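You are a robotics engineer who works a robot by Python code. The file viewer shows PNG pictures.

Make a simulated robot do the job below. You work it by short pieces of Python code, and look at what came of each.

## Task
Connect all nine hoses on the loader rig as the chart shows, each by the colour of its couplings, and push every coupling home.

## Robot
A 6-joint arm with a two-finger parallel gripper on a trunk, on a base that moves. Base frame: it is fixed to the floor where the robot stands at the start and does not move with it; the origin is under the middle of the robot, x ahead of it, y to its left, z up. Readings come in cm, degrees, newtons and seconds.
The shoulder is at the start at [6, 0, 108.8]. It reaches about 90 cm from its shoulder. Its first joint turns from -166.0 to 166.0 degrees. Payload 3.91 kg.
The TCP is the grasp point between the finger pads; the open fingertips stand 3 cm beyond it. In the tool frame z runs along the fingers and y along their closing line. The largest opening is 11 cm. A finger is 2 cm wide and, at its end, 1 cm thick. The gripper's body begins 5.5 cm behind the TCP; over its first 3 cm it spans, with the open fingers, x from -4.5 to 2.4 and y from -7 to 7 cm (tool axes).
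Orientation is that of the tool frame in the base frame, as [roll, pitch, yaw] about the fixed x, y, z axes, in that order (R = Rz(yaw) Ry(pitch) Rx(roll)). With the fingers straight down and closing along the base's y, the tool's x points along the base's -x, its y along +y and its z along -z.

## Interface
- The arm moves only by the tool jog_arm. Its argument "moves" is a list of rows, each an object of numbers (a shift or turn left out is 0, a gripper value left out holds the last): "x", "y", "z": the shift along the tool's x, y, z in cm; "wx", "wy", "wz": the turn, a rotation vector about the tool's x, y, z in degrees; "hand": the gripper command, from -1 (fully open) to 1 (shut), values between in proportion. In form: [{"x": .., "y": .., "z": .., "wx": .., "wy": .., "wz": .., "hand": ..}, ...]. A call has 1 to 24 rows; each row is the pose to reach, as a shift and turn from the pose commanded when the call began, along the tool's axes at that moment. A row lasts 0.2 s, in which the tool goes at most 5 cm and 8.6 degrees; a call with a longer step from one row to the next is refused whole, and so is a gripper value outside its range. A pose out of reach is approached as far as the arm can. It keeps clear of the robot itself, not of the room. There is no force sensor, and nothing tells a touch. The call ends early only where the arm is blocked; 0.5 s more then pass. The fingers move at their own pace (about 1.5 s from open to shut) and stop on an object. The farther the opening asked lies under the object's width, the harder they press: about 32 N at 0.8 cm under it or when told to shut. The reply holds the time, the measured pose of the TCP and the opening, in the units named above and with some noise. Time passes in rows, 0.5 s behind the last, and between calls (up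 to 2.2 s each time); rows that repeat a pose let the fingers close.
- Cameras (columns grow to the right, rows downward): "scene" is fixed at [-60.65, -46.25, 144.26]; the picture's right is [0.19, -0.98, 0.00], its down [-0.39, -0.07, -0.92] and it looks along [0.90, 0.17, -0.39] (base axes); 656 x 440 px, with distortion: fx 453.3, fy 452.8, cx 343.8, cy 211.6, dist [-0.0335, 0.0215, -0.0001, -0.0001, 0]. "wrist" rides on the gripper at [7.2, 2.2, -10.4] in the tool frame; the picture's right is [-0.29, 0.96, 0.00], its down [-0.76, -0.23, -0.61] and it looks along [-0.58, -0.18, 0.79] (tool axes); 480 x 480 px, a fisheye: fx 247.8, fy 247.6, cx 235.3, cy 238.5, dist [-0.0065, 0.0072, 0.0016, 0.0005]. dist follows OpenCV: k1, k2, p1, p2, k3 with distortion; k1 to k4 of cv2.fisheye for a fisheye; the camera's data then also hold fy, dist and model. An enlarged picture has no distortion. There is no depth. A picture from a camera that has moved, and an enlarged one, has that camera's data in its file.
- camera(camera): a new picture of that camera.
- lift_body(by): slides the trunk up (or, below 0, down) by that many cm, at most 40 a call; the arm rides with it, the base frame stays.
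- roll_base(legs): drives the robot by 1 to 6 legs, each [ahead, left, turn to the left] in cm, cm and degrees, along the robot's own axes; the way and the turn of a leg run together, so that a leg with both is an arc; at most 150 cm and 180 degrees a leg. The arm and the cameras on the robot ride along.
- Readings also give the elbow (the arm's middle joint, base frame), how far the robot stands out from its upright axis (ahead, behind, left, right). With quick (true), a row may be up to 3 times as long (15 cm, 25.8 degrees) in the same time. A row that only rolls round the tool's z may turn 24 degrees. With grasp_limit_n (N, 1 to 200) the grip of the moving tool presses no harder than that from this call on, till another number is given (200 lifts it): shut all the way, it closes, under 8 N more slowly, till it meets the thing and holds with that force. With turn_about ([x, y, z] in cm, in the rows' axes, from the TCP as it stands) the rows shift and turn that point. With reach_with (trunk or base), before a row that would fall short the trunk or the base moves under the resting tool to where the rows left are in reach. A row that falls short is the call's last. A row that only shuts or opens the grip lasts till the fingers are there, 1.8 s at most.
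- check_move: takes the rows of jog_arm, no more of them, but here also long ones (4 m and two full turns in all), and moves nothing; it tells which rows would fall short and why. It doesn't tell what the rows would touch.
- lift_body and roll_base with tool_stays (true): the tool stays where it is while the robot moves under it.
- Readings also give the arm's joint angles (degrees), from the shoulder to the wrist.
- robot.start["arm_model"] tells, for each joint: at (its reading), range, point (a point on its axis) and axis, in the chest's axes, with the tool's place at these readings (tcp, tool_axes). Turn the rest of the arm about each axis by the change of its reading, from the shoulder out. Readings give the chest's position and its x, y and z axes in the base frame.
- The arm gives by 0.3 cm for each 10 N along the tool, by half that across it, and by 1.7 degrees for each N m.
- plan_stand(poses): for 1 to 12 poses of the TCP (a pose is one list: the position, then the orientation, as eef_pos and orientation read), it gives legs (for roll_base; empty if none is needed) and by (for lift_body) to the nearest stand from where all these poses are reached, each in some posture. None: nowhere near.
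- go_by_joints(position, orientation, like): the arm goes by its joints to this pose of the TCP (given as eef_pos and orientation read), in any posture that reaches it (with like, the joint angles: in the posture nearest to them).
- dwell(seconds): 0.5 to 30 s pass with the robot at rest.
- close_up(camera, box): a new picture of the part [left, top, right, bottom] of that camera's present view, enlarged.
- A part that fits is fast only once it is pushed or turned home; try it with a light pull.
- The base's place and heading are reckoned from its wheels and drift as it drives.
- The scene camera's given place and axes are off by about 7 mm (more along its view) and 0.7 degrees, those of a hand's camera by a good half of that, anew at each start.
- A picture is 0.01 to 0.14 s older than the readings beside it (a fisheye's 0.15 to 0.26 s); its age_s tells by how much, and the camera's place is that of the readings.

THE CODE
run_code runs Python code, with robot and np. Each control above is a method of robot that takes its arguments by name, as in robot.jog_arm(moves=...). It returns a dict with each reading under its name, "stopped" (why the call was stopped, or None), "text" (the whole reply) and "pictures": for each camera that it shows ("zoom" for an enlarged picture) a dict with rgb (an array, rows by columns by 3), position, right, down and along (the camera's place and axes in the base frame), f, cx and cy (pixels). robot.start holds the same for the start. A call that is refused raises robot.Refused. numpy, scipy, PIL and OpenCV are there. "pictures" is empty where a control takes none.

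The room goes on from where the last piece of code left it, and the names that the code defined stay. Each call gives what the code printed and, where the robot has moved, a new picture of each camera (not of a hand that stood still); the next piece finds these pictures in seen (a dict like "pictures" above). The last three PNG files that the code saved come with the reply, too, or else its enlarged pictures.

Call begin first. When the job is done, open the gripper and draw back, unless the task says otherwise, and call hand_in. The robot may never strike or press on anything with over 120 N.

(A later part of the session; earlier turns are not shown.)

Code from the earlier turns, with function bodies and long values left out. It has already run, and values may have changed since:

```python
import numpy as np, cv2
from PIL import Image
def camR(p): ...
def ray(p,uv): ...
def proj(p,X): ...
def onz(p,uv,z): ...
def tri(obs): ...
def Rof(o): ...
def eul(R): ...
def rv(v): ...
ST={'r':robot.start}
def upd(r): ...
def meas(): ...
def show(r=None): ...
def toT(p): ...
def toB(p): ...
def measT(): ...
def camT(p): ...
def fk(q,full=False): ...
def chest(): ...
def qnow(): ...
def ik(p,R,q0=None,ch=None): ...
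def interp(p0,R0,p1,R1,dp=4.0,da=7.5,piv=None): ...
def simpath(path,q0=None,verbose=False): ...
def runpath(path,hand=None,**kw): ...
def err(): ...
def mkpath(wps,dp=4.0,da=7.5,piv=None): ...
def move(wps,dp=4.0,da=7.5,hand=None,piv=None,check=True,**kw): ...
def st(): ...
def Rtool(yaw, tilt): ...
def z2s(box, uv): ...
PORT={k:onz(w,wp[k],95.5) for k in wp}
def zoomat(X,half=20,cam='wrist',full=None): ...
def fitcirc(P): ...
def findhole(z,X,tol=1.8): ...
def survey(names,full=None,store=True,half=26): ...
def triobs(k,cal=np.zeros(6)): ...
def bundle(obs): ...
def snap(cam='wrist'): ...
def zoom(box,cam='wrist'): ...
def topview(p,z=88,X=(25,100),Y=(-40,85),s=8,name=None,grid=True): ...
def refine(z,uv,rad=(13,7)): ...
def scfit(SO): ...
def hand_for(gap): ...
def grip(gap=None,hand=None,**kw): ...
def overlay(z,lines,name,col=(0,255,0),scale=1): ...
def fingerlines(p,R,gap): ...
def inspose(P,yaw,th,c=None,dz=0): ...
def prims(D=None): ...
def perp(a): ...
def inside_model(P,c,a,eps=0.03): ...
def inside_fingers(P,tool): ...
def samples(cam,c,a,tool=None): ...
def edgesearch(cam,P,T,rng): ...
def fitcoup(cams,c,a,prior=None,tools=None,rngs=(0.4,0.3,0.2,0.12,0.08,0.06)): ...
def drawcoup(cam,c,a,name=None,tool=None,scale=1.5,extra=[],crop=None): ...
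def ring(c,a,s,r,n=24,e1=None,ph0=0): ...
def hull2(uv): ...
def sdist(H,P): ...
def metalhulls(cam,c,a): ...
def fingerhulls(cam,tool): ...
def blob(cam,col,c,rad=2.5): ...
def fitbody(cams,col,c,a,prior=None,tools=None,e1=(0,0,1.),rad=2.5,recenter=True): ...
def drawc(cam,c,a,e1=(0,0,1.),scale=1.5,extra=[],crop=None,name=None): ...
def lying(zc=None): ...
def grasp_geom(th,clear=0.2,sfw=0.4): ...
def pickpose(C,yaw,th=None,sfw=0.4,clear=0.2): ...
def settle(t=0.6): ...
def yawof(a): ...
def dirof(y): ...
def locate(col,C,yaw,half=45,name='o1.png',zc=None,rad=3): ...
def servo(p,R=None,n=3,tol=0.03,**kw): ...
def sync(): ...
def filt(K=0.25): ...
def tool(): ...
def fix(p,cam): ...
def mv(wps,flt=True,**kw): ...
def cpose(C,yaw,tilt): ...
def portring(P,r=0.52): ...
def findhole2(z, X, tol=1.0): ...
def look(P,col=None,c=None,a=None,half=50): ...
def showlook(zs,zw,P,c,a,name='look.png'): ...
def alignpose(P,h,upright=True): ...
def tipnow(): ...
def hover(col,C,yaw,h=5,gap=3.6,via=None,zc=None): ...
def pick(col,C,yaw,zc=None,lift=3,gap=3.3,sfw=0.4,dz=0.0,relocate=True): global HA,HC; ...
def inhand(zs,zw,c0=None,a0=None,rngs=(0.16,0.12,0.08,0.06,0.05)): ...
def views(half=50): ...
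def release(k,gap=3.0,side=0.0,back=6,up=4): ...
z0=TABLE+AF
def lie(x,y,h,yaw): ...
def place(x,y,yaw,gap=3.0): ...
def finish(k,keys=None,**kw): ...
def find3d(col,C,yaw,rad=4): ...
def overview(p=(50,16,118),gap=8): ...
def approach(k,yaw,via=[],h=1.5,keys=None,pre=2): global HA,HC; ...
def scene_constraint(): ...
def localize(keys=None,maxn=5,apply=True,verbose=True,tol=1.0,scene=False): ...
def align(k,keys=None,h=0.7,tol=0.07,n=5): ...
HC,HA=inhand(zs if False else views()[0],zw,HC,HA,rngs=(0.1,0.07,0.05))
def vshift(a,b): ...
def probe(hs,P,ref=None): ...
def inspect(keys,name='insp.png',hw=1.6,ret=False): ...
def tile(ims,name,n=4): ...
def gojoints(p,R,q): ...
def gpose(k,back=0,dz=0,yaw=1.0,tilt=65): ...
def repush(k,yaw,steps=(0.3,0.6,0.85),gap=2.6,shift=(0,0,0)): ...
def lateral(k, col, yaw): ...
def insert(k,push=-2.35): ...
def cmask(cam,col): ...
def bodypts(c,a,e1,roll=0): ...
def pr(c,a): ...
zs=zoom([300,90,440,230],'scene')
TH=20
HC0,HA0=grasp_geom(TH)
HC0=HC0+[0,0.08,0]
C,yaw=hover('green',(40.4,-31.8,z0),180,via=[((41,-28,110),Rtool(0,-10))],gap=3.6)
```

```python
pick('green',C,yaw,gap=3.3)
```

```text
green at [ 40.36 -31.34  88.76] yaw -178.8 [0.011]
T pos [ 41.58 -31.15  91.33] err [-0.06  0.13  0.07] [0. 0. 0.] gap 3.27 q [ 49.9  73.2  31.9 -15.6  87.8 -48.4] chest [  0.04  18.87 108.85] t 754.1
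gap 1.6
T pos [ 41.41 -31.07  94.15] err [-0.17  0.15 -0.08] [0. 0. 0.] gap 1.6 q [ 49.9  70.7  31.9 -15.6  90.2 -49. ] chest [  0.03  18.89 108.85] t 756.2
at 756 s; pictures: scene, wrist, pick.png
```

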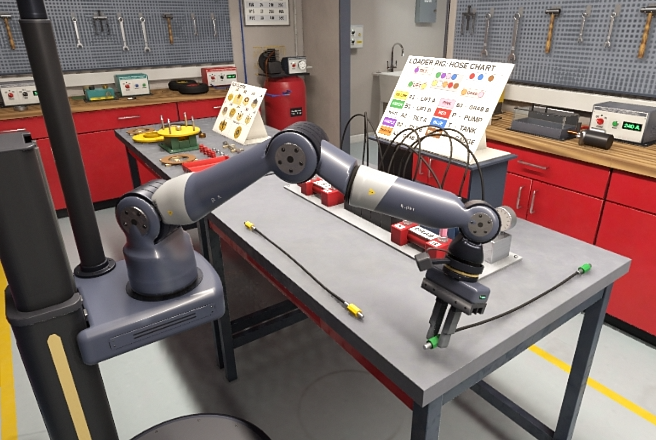

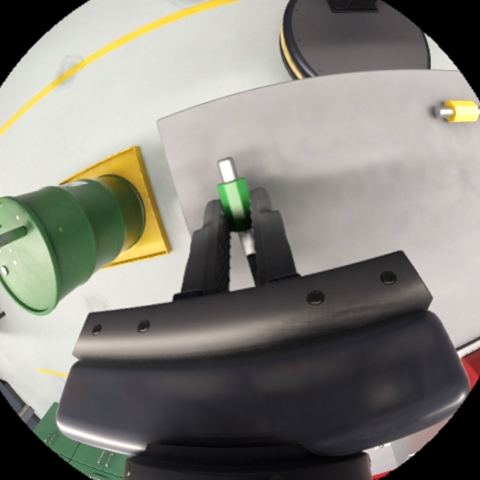

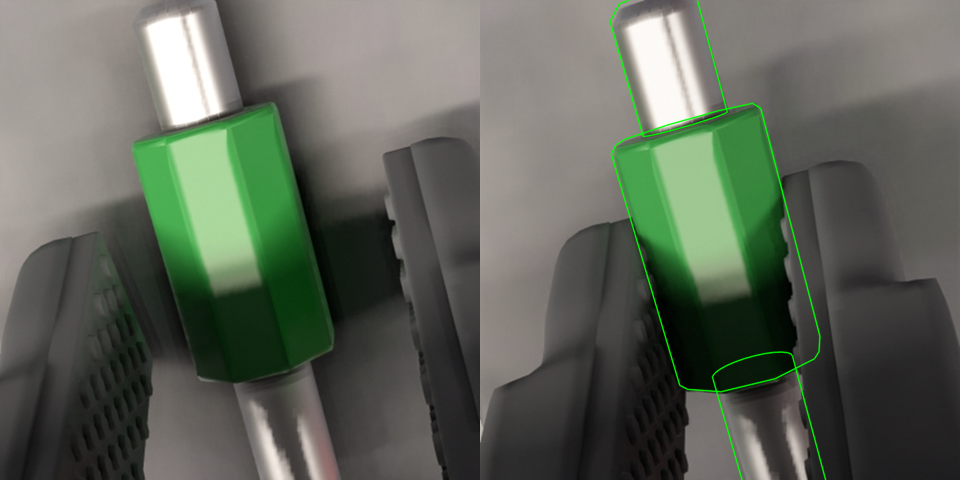

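```python
mv([cpose((33,-29,103),0,-28),cpose((20,-26,116),-5,-38)],dp=2.5,da=6); settle(); st()
```

```text
T pos [ 22.25 -26.44 117.83] err [ 0.19 -0.14 -0.09] [0. 0. 0.] gap 1.6 q [ 58.5  40.7  51.6 -31.9 110.  -58.1] chest [ -0.01  18.9  108.85] t 760.6
at 761 s; pictures: scene, wrist
```

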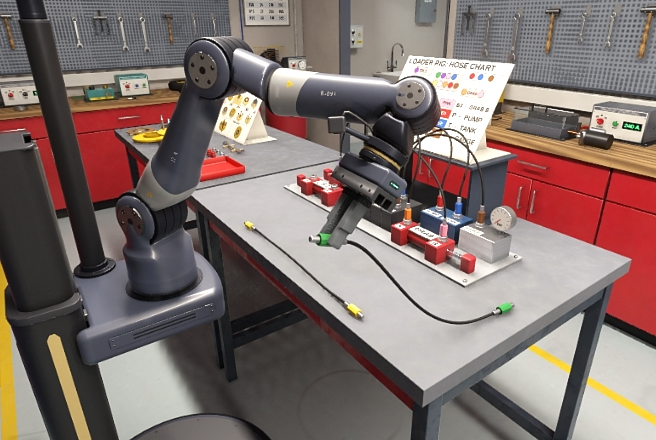

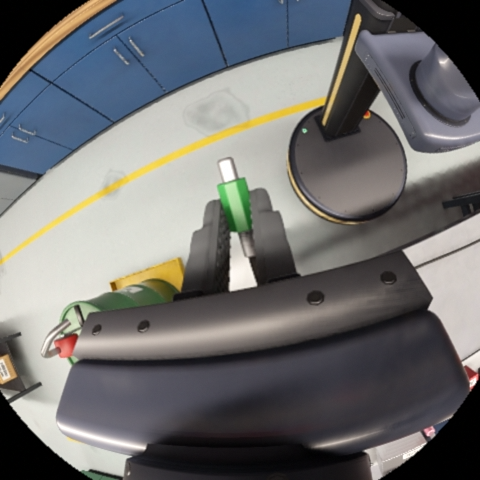

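```python
wps=[cpose((22,-12,117),-25,-38),cpose((30,4,116),-50,-35),cpose((40,20,112),-75,-30)]
w,j,qs=simpath(mkpath(wps)); print(w,j,qs.min(0),qs.max(0))
mv(wps[:2],dp=2.5,da=6); settle(); st()
```

```text
0.8072028997457955 8.931371795100818 [ 16.26  16.02  57.31 -28.97  89.47 -51.09] [ 57.17  36.88  90.88  25.39 115.    55.3 ]
path bad 0.8293079212672974 6.170396617358506
[[ 57.68  37.91  55.83 -29.97 110.94 -53.37]
 [ 56.65  35.86  58.76 -27.92 112.21 -48.8 ]
 [ 55.6   33.82  61.6  -25.7  113.38 -44.18]
 [ 54.53  31.8   64.36 -23.31 114.45 -39.49]
 [ 53.45  29.6   67.4  -20.74 115.   -34.67]
 [ 52.35  27.26  70.69 -18.03 115.   -29.74]
 [ 50.57  25.81  72.97 -14.52 115.   -23.72]
 [ 48.72  24.49  74.95 -10.9  115.   -17.66]
 [ 46.8   23.28  76.66  -7.2  115.   -11.55]
 [ 44.79  22.18  78.09  -3.46 115.    -5.41]
 [ 42.72  21.19  79.23   0.28 115.     0.76]
 [ 40.57  20.15  80.45   3.96 114.53   6.93]
 [ 38.31  18.95  82.07   7.54 113.11  13.06]]
Traceback (most recent call last):
  File "code109", line 3, in <module>
    mv(wps[:2],dp=2.5,da=6); settle(); st()
    ~~^^^^^^^^^^^^^^^^^^^^^
  File "code30", line 31, in mv
    r=move(wps,**kw)
  File "code7", line 81, in move
    print('path bad',w,j); print(qs); raise RuntimeError('path')
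                                      ^^^^^^^^^^^^^^^^^^^^^^^^^^
RuntimeError: path
at 761 s; pictures: none, as the robot has not moved
```

```python
wps=[cpose((22,-12,117),-25,-28),cpose((30,4,116),-50,-26),cpose((40,20,112),-75,-25)]
w,j,qs=simpath(mkpath(wps)); print(w,j,qs.min(0),qs.max(0))
mv(wps[:2],dp=2.5,da=6); settle(); st()
```

```text
4.1872610024574115e-14 9.320026107615561 [ 13.92  12.82  58.19 -27.36  87.07 -50.93] [ 57.71  35.65  91.39  21.79 109.87  58.04]
T pos [ 30.93   3.03 118.43] err [0.   0.2  0.07] [0. 0. 0.] gap 1.6 q [ 37.3  13.5  85.3   6.  106.5  13.1] chest [  0.09  18.94 108.89] t 765.0
at 765 s; pictures: scene, wrist
```

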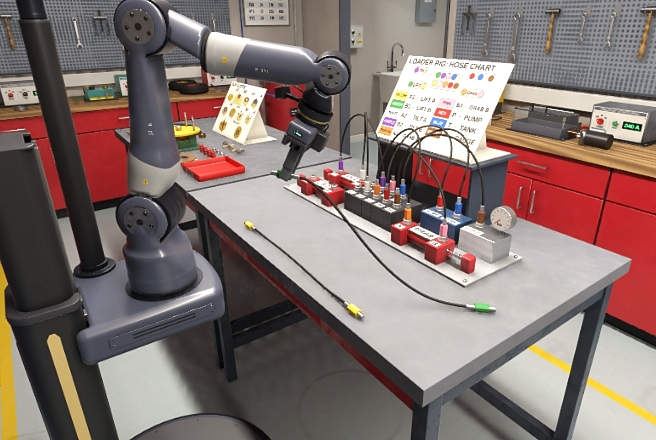

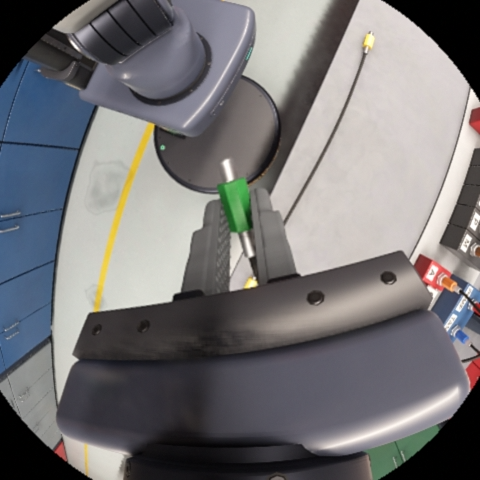

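```python
for Y in (68,70,72,74):
    p,R=pickpose((44,Y,z0),90,th=50); w,j,qs=simpath(mkpath([(p+[0,0,15],R),(p,R)])); print(Y,round(w,2),j,qs[-1])
wps=[cpose((41,20,112),-75,-25),cpose((44,40,104),-88,-25),cpose((44,58,96),-90,-22)]
mv(wps,dp=2.5,da=6); settle(); st()
```

```text
68 0.0 7.102697023825513 [-39.13  57.53  80.66  83.74  36.35  59.93]
70 0.0 6.9952350844415605 [-40.88  58.77  77.64  82.4   35.39  63.18]
72 0.0 6.855292611312066 [-42.53  60.12  74.43  80.69  34.52  66.7 ]
74 0.0 6.679104487746926 [-44.11  61.57  71.01  78.61  33.75  70.52]
T pos [43.96 56.57 98.17] err [ 0.03 -0.02 -0.19] [-0.1  0.   0. ] gap 1.6 q [-37.6  41.2  82.2  24.4  45.2 112.5] chest [ -0.02  19.07 108.74] t 772.3
at 772 s; pictures: scene, wrist
```

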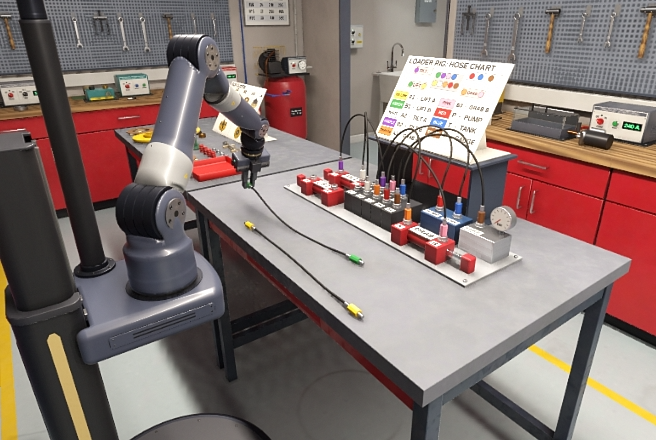

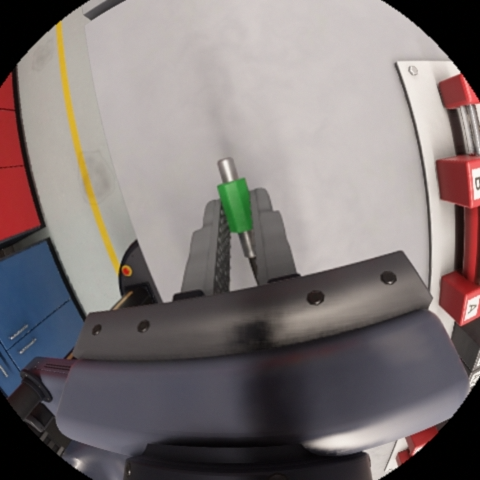

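```python
mv([lie(44,66,4,90),lie(44,72,2,90)],dp=2.0)
place(44,72,90,gap=3.3)
TH=50; HC0,HA0=grasp_geom(50); HC0=HC0+[0,0.08,0]; print(HC0,HA0)
C,yaw=hover('green',(44,72,z0),90,gap=3.3)
```

```text
[-0.29  0.08  2.77] [0.64 0.   0.77]
sim 0.0 12.5 [-42.32  59.82  74.53  80.46  34.72  66.83] [-47.62  47.88  59.32  22.23  34.72  66.83] [-41.5   59.82  76.69  80.46  50.68 126.61]
T pos [44.02 68.83 95.78] err [ 0.01 -0.18  0.01] [0. 0. 0.] gap 3.32 q [-41.3  53.1  77.3  74.9  36.4  73. ] chest [ -0.02  19.09 108.74] t 780.5
green at [44.28 71.82 88.76] yaw 90.2 [0.011]
at 780 s; pictures: scene, wrist, o1.png
```

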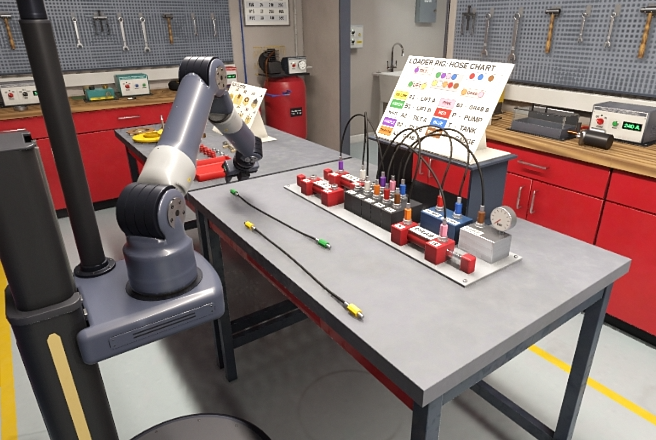

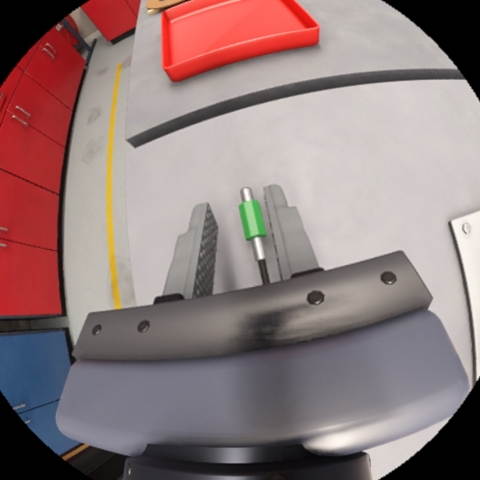

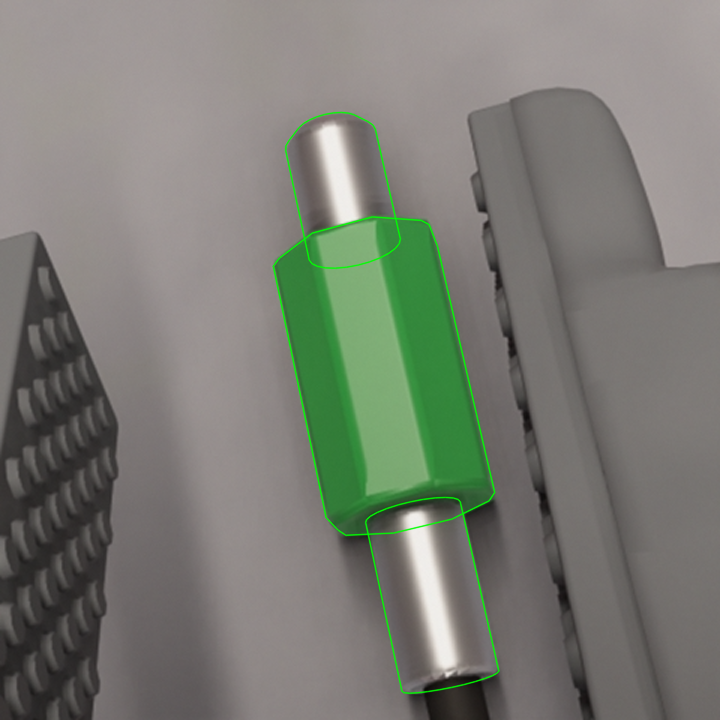

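```python
pick('green',C,yaw,gap=3.1)
wps=[cpose((46,66,100),-80,-25),cpose((51,61,105),-35,10),cpose((58,55,105),15,40)]
w,j,qs=simpath(mkpath(wps)); print(w,j,qs.min(0),qs.max(0))
```

```text
green at [44.33 71.65 88.76] yaw 90.3 [0.015]
T pos [44.46 69.55 90.84] err [ 0.09 -0.12  0.06] [0. 0. 0.] gap 3.07 q [-41.6  59.9  74.4  79.4  35.3  66.9] chest [ -0.02  19.1  108.74] t 783.0
gap 1.59
T pos [44.39 69.46 93.83] err [ 0.01 -0.16  0.04] [0. 0. 0.] gap 1.59 q [-41.5  56.3  74.9  75.1  36.   72.1] chest [ -0.02  19.09 108.74] t 785.0
2.597907415200455e-10 17.516060420624477 [-46.44  37.63  40.37 -31.38  32.13  47.4 ] [-39.99  53.23  76.98  57.58  85.09 111.47]
at 785 s; pictures: scene, wrist, pick.png
```

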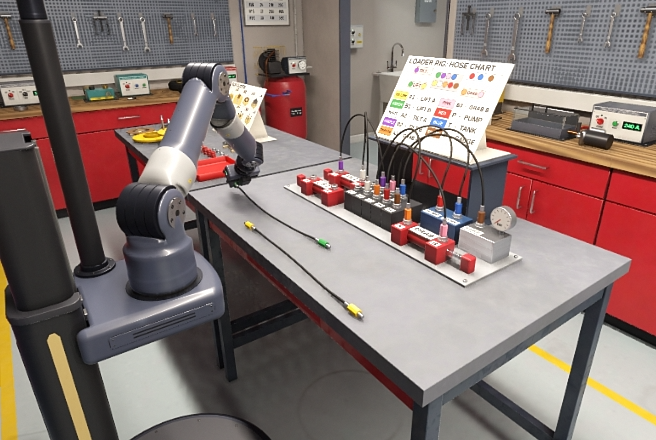

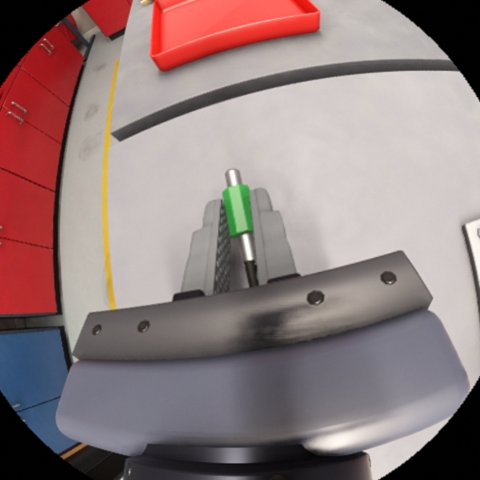

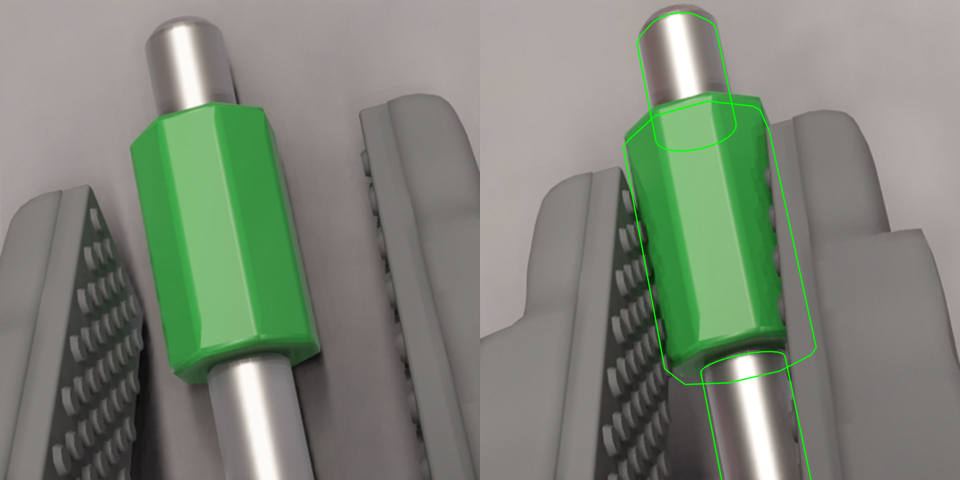

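```python
mv(wps,dp=2.5,da=6); st()
HC=HC0+0.08*HA0
zs,zw=approach('LIFTB',15)
```

```text
T pos [ 56.15  54.32 106.83] err [ 0.05 -0.06 -0.08] [0. 0. 0.] gap 1.59 q [-39.6  37.7  77.2 -30.9  31.6  47. ] chest [ -0.02  19.06 108.74] t 790.9
sim 0.0 4.7 [-33.92  55.89  61.59 -28.23  26.92  40.71] [-38.    40.95  60.32 -28.97  26.92  36.51] [-33.92  55.89  73.09 -24.55  32.04  43.82]
localize [-0.13 -0.08 -0.17] sd [0.06 0.03 0.04] [('LIFTB', 0.01, 0.56), ('LIFTA', 0.0, 0.55)]
T pos [ 65.56  54.54 101.46] err [0.08 0.03 0.04] [0. 0. 0.] gap 1.59 q [-33.9  52.5  60.9 -25.   30.6  37. ] chest [  0.01  19.07 108.74] t 793.7
inhand [0.1  0.03 0.01] pitch 48.8 side 0.5 [(37, 53), (34, 35)]
tip-port [-0.28 -0.07  1.3 ] axis [-0.02  0.   -1.  ]
at 794 s; pictures: scene, wrist, look.png
```

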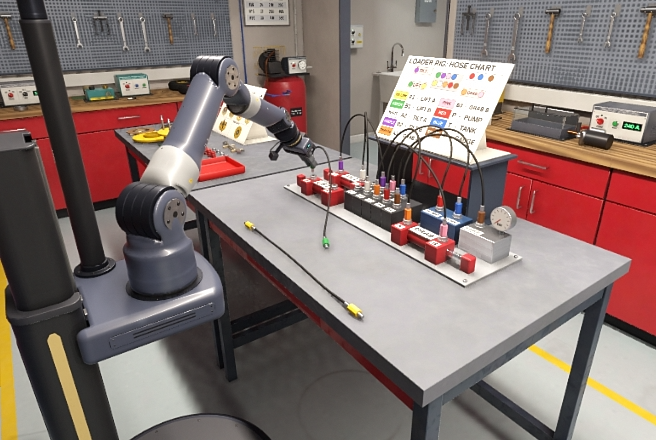

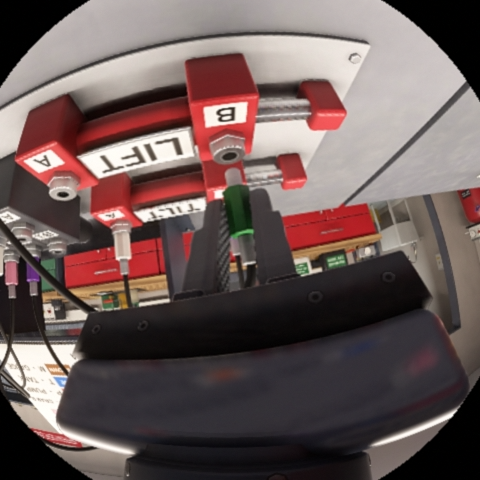

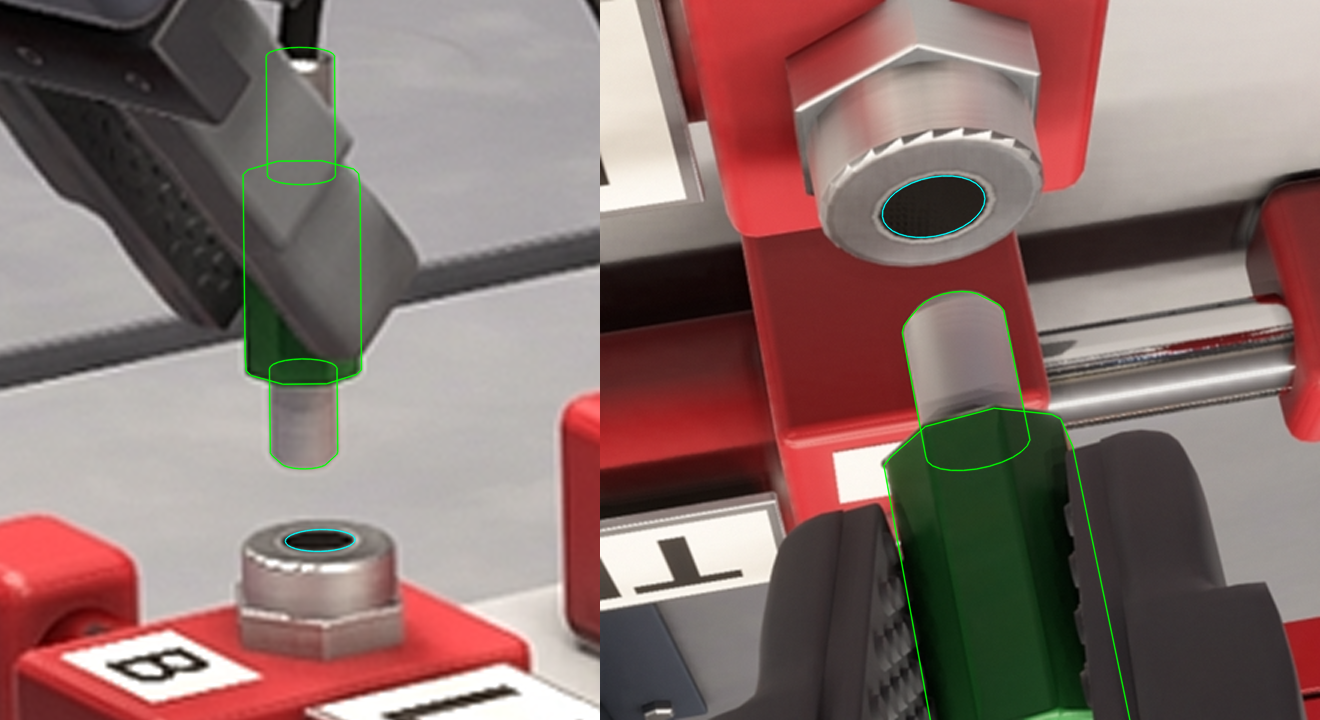

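```python
finish('LIFTB',gap=3.2,back=7,up=4,side=3)
```

```text
localize [ 0.01  0.12 -0.03] sd [0.06 0.03 0.04] [('LIFTB', 0.0, 0.55), ('LIFTA', 0.0, 0.54)]
align [0.03 0.12 0.67]
localize [ 0.09 -0.    0.06] sd [0.06 0.03 0.04] [('LIFTB', 0.0, 0.54), ('LIFTA', 0.0, 0.54)]
align [ 0.09 -0.    0.76]
localize [-0.   -0.    0.03] sd [0.06 0.03 0.04] [('LIFTB', 0.0, 0.54), ('LIFTA', 0.0, 0.54)]
align [-0.   -0.    0.73]
tip-port [-0.   -0.    0.73] axis [ 0. -0. -1.]
 h -0.55 lag [0.01 0.02 0.04] rot [ 0.12 -0.49  0.04] depth -0.51 gap 1.59
 h -2.35 lag [0.   0.13 0.99] rot [ 0.43 -1.03  0.08] depth -1.36 gap 1.59
 h -1.25 lag [ 0.09  0.17 -0.07] rot [ 0.24 -0.35 -0.02] depth -1.32 gap 1.59
 h -2.4 lag [-0.02  0.14  1.02] rot [ 0.45 -1.12  0.08] depth -1.38 gap 1.59
 h -1.6 lag [0.08 0.16 0.27] rot [ 0.29 -0.54 -0.12] depth -1.33 gap 1.59
latched True
T pos [ 54.87  54.84 104.08] err [ 0.04 -0.05  0.1 ] [0. 0. 0.] gap 3.17 q [-41.6  39.2  81.1 -41.1  27.9  58.2] chest [ -0.12  19.13 108.89] t 808.9
at 809 s; pictures: scene, wrist, look.png, ins.png
```

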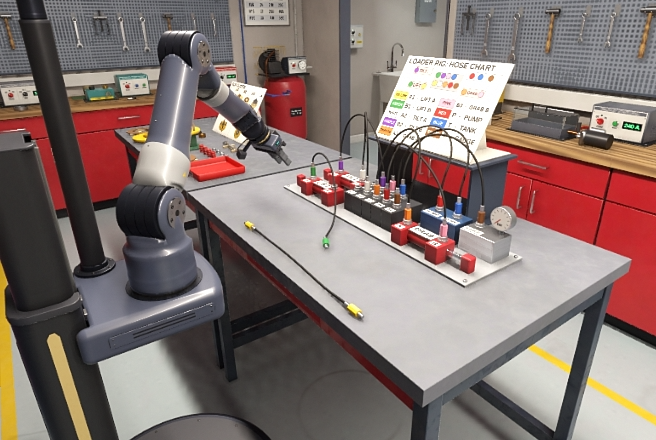

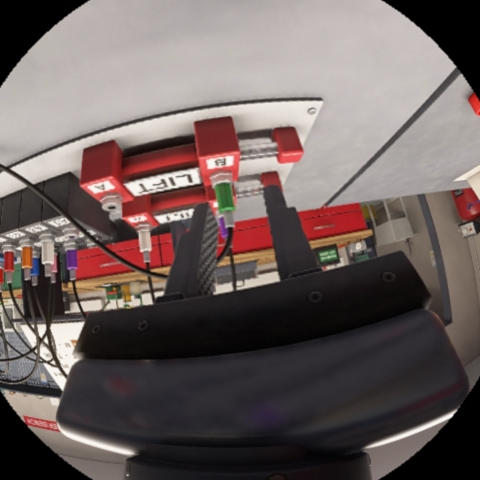

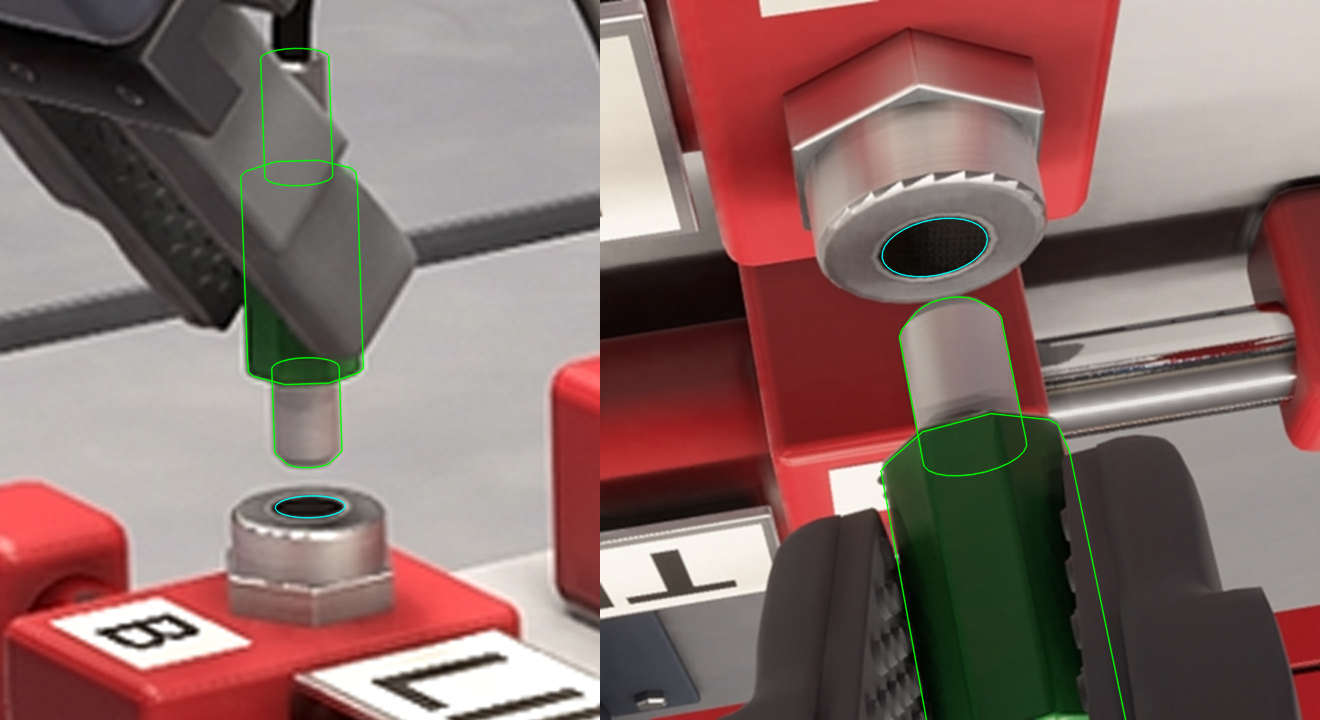

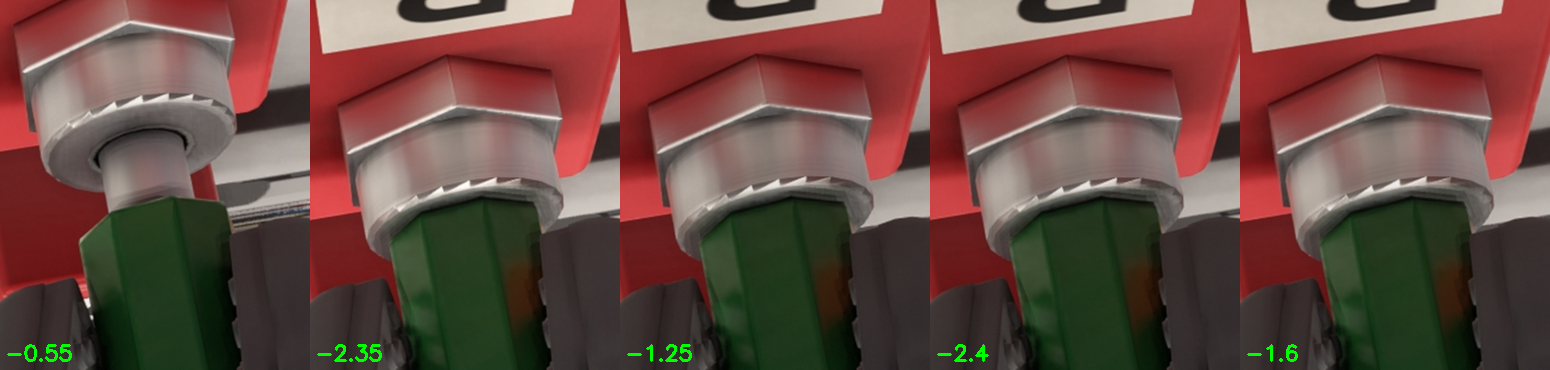

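```python
mv([((48,52,116),Rtool(10,15))],dp=3)
overview((46,24,118))
```

```text
T pos [ 46.1   23.84 117.75] err [ 0.08 -0.13 -0.2 ] [-0.2  0.2 -0. ] gap 8.0 q [-6.2 16.1 79.5  0.1 84.3  6.8] chest [ -0.08  18.93 108.74] t 813.2
at 813 s; pictures: scene, wrist, top.png
```

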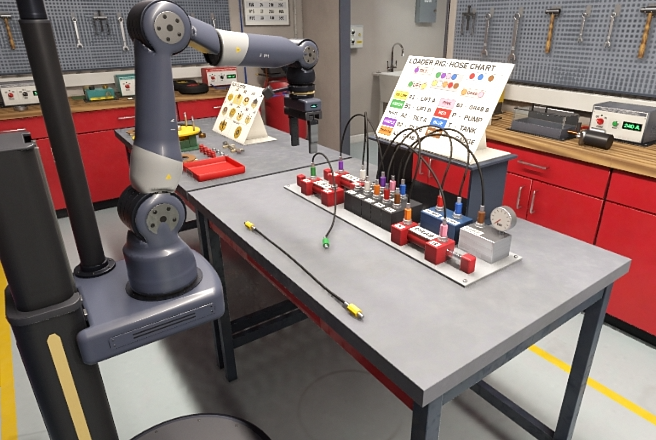

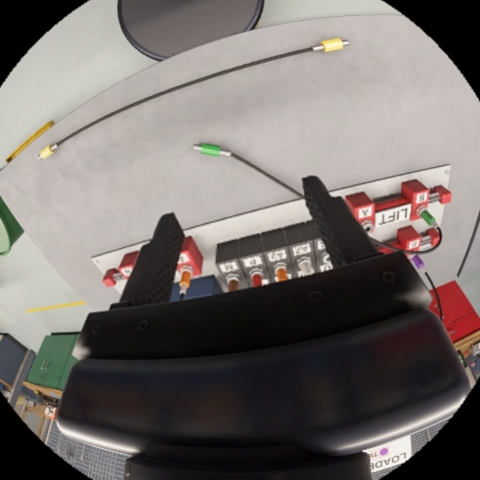

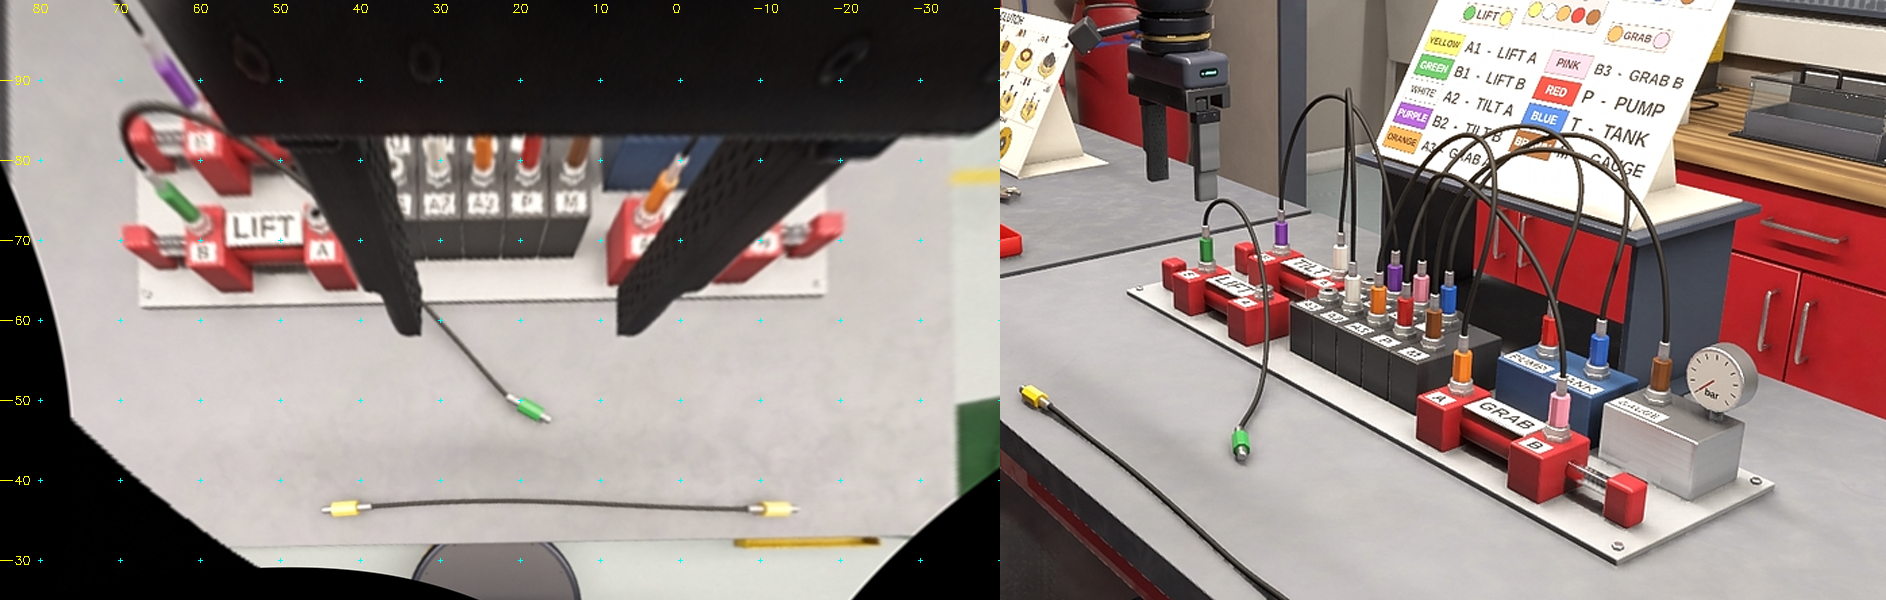

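```python
C,yaw=hover('green',(48.7,18.6,z0),-120,via=[((46,18,111),Rtool(45,-20))],gap=3.3)
```

```text
sim 0.0 6.8 [-15.66  61.81  69.97 -32.05  89.06 -31.06] [-16.39  17.65  68.66 -32.5   85.86 -37.95] [-4.58 61.81 79.38 -0.65 99.11  0.03]
T pos [49.99 21.19 95.58] err [-0.14  0.04 -0.13] [-0.12 -0.01 -0.12] gap 3.27 q [-16.3  57.2  69.1 -31.9  94.2 -33.6] chest [  0.03  19.   108.82] t 817.3
green at [48.88 18.59 88.76] yaw -119.7 [0.007]
at 817 s; pictures: scene, wrist, o1.png
```

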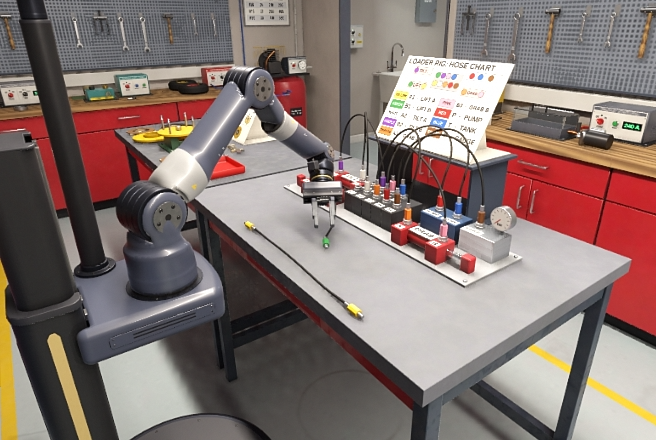

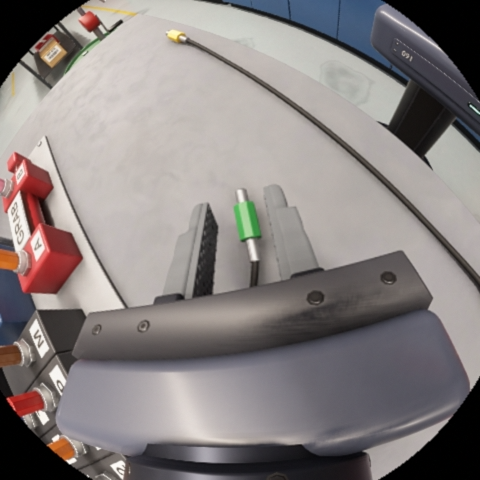

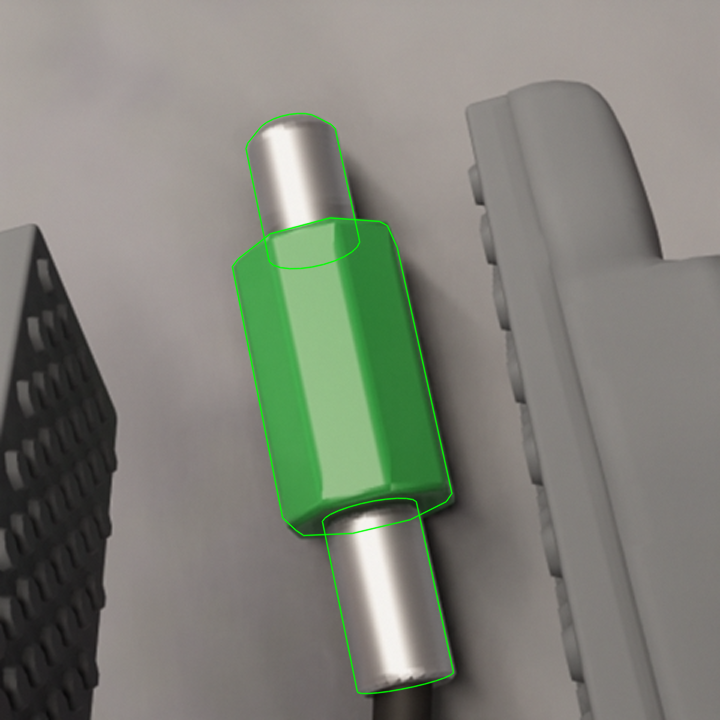

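```python
pick('green',C,yaw,gap=3.1)
assert 1.5<ST['r']['finger_gap']<1.66
P=PORT['B1'];hd=-32
wps=[cpose((51,22,100),55,-25),cpose((56,29,104),25,15),cpose((64,36,104),-15,40),cpose(P+[0,0,5.2]-dirof(hd)*9,hd,40)]
w,j,qs=simpath(mkpath(wps+[cpose(P+[0,0,4.2],hd,40),cpose(P+[0,0,0.5],hd,40)])); print(w,j,qs.min(0),qs.max(0),qs[-1])
mv(wps[:3],dp=2.5,da=6); settle(); st()
zs=zoom([270,90,420,240],'scene'); Image.fromarray(zs['rgb']).save('s.png')
```

```text
green at [48.9  18.75 88.76] yaw -119.7 [0.007]
T pos [49.72 20.3  90.78] err [-0.1  -0.1   0.01] [0. 0. 0.] gap 3.08 q [-15.6  61.7  70.3 -32.5  88.8 -31.5] chest [  0.04  18.99 108.82] t 819.7
gap 1.59
T pos [49.89 20.1  93.89] err [ 0.05 -0.22  0.09] [0. 0. 0.] gap 1.59 q [-15.5  58.1  70.9 -32.6  90.9 -32.9] chest [  0.02  18.99 108.82] t 821.8
1.7396656448689438e-10 14.576192195054212 [-27.98  28.97  38.75 -42.95  36.19 -38.54] [-8.82 65.43 84.81  5.   89.3  79.54] [-20.87  65.43  40.46 -39.29  54.62  71.23]
T pos [ 62.02  36.42 105.72] err [-0.02 -0.02 -0.16] [0. 0. 0.] gap 1.59 q [-25.1  37.   80.5 -42.7  37.9  69.2] chest [  0.    19.02 108.82] t 827.2
at 827 s; pictures: scene, wrist, pick.png, s.png
```

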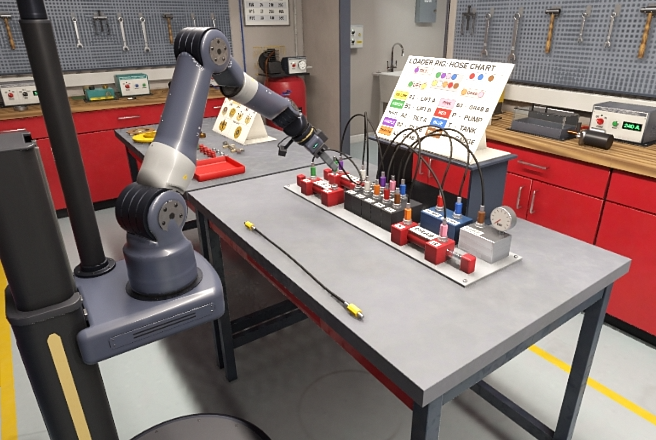

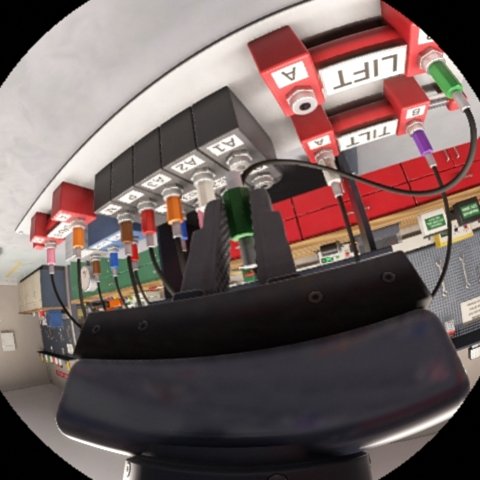

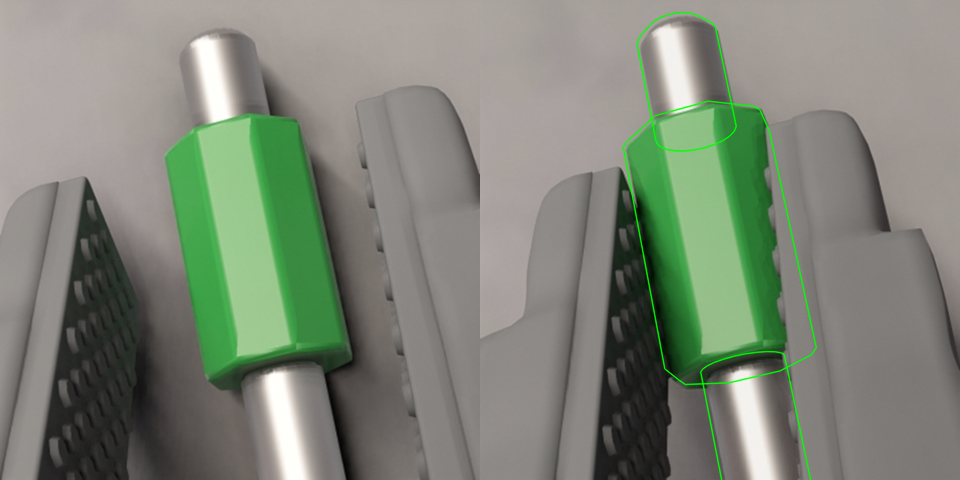

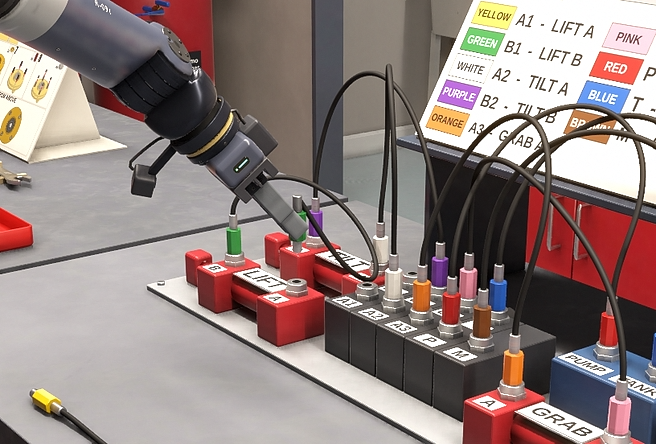

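```python
wps=[cpose((60,31,104),-20,52),cpose((56,26,102),-22,66)]
w,j,qs=simpath(mkpath(wps)); print(w,j,qs.min(0),qs.max(0),qs[-1])
ims=[]
for w_ in wps:
    mv([w_],dp=1.5,da=4); settle(); st()
    ims.append(zoom([260,100,410,250],'scene')['rgb'])
Image.fromarray(np.hstack(ims)).save('s.png')
```

```text
2.549405483873379e-14 22.077326364208417 [ -26.09   31.52   89.16 -112.36   35.36   87.12] [-25.62  33.82 112.97 -59.16  47.61 145.97] [ -25.85   33.42  112.97 -112.36   47.61  145.97]
T pos [ 57.74  31.97 105.53] err [0.   0.19 0.04] [ 0.01  0.21 -0.08] gap 1.59 q [-26.1  31.5  96.8 -75.1  36.4 105. ] chest [ -0.01  19.   108.82] t 829.2
T pos [ 53.53  27.1  103.06] err [0.02 0.14 0.15] [-0.04  0.02  0.01] gap 1.59 q [ -25.9   33.1  113.  -112.1   47.5  145.5] chest [ -0.03  19.   108.82] t 831.3
at 831 s; pictures: scene, wrist, s.png
```

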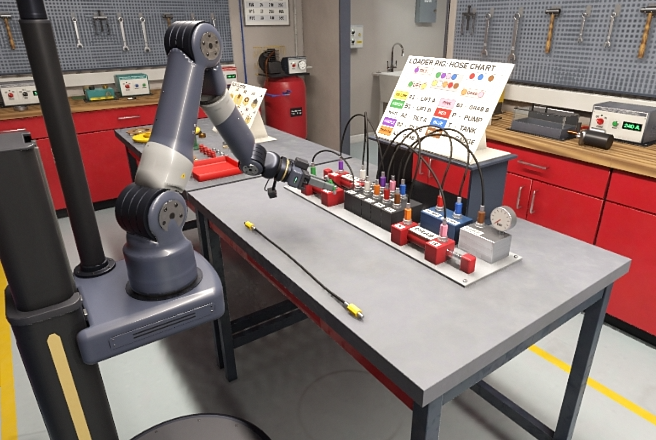

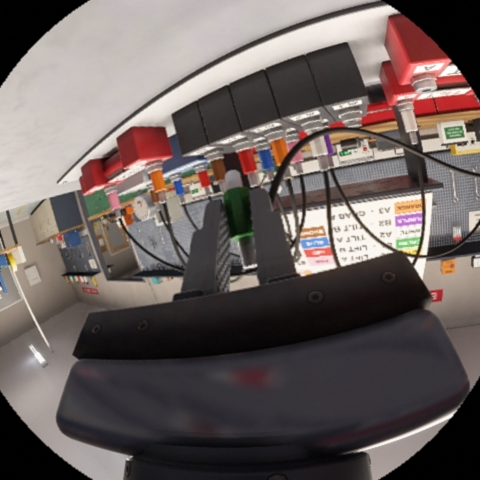

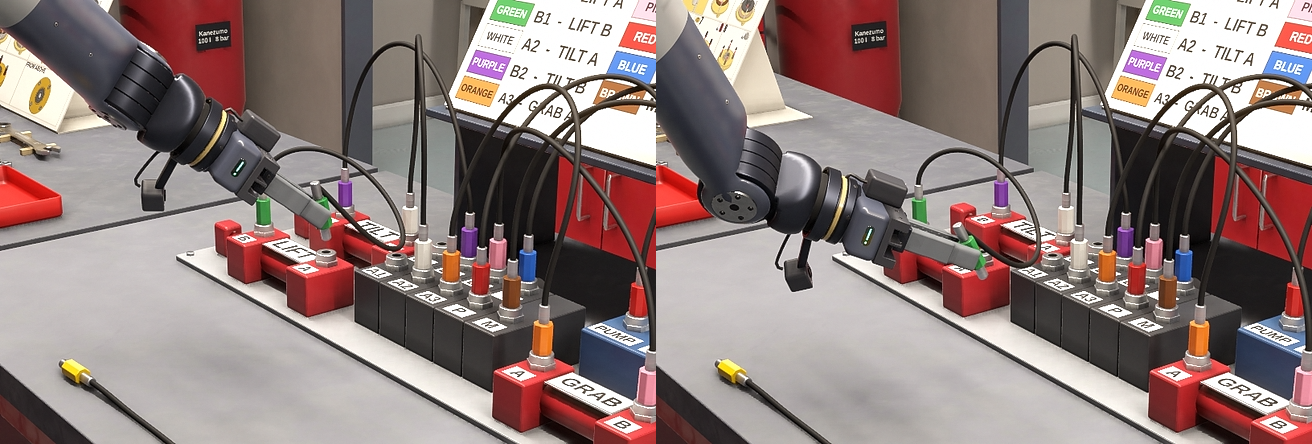

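```python
p,R,g=tool()
z1=zoomat(p+R@(HC-HA*4),37,'scene')
z2=zoom([180,100,380,300])
Image.fromarray(np.hstack([cv2.resize(z1['rgb'],None,fx=720/440,fy=720/440,interpolation=cv2.INTER_CUBIC),cv2.resize(z2['rgb'],(720,720),interpolation=cv2.INTER_CUBIC)])).save('s.png')
```

```text
Traceback (most recent call last):
  File "code120", line 4, in <module>
    Image.fromarray(np.hstack([cv2.resize(z1['rgb'],None,fx=720/440,fy=720/440,interpolation=cv2.INTER_CUBIC),cv2.resize(z2['rgb'],(720,720),interpolation=cv2.INTER_CUBIC)])).save('s.png')
                    ~~~~~~~~~^^^^^^^^^^^^^^^^^^^^^^^^^^^^^^^^^^^^^^^^^^^^^^^^^^^^^^^^^^^^^^^^^^^^^^^^^^^^^^^^^^^^^^^^^^^^^^^^^^^^^^^^^^^^^^^^^^^^^^^^^^^^^^^^^^^^^^^^^^^^^^^^
ValueError: all the input array dimensions except for the concatenation axis must match exactly, but along dimension 0, the array at index 0 has size 727 and the array at index 1 has size 720
at 831 s; pictures: 1968_zoom.png, 1969_zoom.png
```

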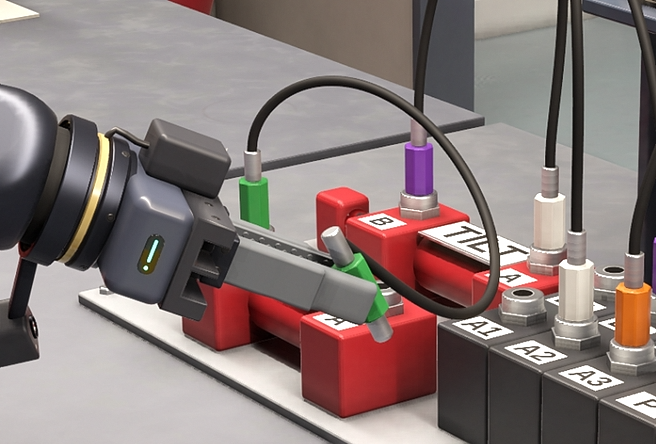

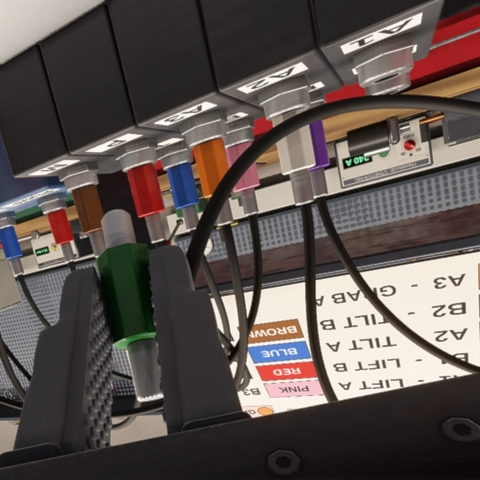

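```python
def watch(wps,dp=1.5,da=5,half=45):
    ims=[]
    for w_ in wps:
        mv([w_],dp=dp,da=da); settle(0.5); st()
        p,R,g=tool(); z=zoomat(p+R@(HC-HA*3)+[3,3,0],half,'scene')['rgb']
        ims.append(cv2.resize(z,(656,440)))
    while len(ims)%2: ims.append(np.zeros_like(ims[0]))
    Image.fromarray(np.vstack([np.hstack(ims[i:i+2]) for i in range(0,len(ims),2)])).save('s.png')
wps=[cpose((55,25,103),-10,42),cpose((54,24,103),15,20),cpose((52,22,102),40,-5),cpose((50,20,100),55,-28)]
w,j,qs=simpath(mkpath(wps)); print(w,j,qs.min(0),qs.max(0),qs[-1])
watch(wps)
```

```text
5.812476634178447e-11 30.52143547847723 [ -23.14   20.99   73.58 -108.08   19.55  -38.98] [ -3.26  41.95 112.82   5.57  85.6  137.01] [-10.42  41.95  73.58 -19.11  85.6  -38.98]
T pos [ 52.89  25.38 104.89] err [-0.04  0.07  0.02] [ 0.  -0.  -0.1] gap 1.59 q [-13.9  21.3 108.2 -55.8  19.3  72.9] chest [ -0.03  18.98 108.82] t 834.2
T pos [ 52.74  23.56 105.67] err [-0.08 -0.03  0.13] [-0.  -0.  -0.1] gap 1.59 q [ -3.5  23.6  94.4   5.   42.5 -13.8] chest [ -0.02  18.97 108.82] t 836.4
T pos [ 51.98  22.04 104.8 ] err [-0.03  0.1   0.01] [-0.06  0.08 -0.2 ] gap 1.59 q [ -4.3  33.5  78.9  -3.   71.6 -33.7] chest [  0.    18.97 108.82] t 838.9
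T pos [ 50.49  20.75 102.43] err [-0.14 -0.04 -0.11] [-0.02 -0.2  -0.01] gap 1.59 q [-10.3  41.9  73.9 -19.2  85.3 -38.8] chest [  0.01  18.98 108.82] t 840.9
at 841 s; pictures: scene, wrist, s.png
```

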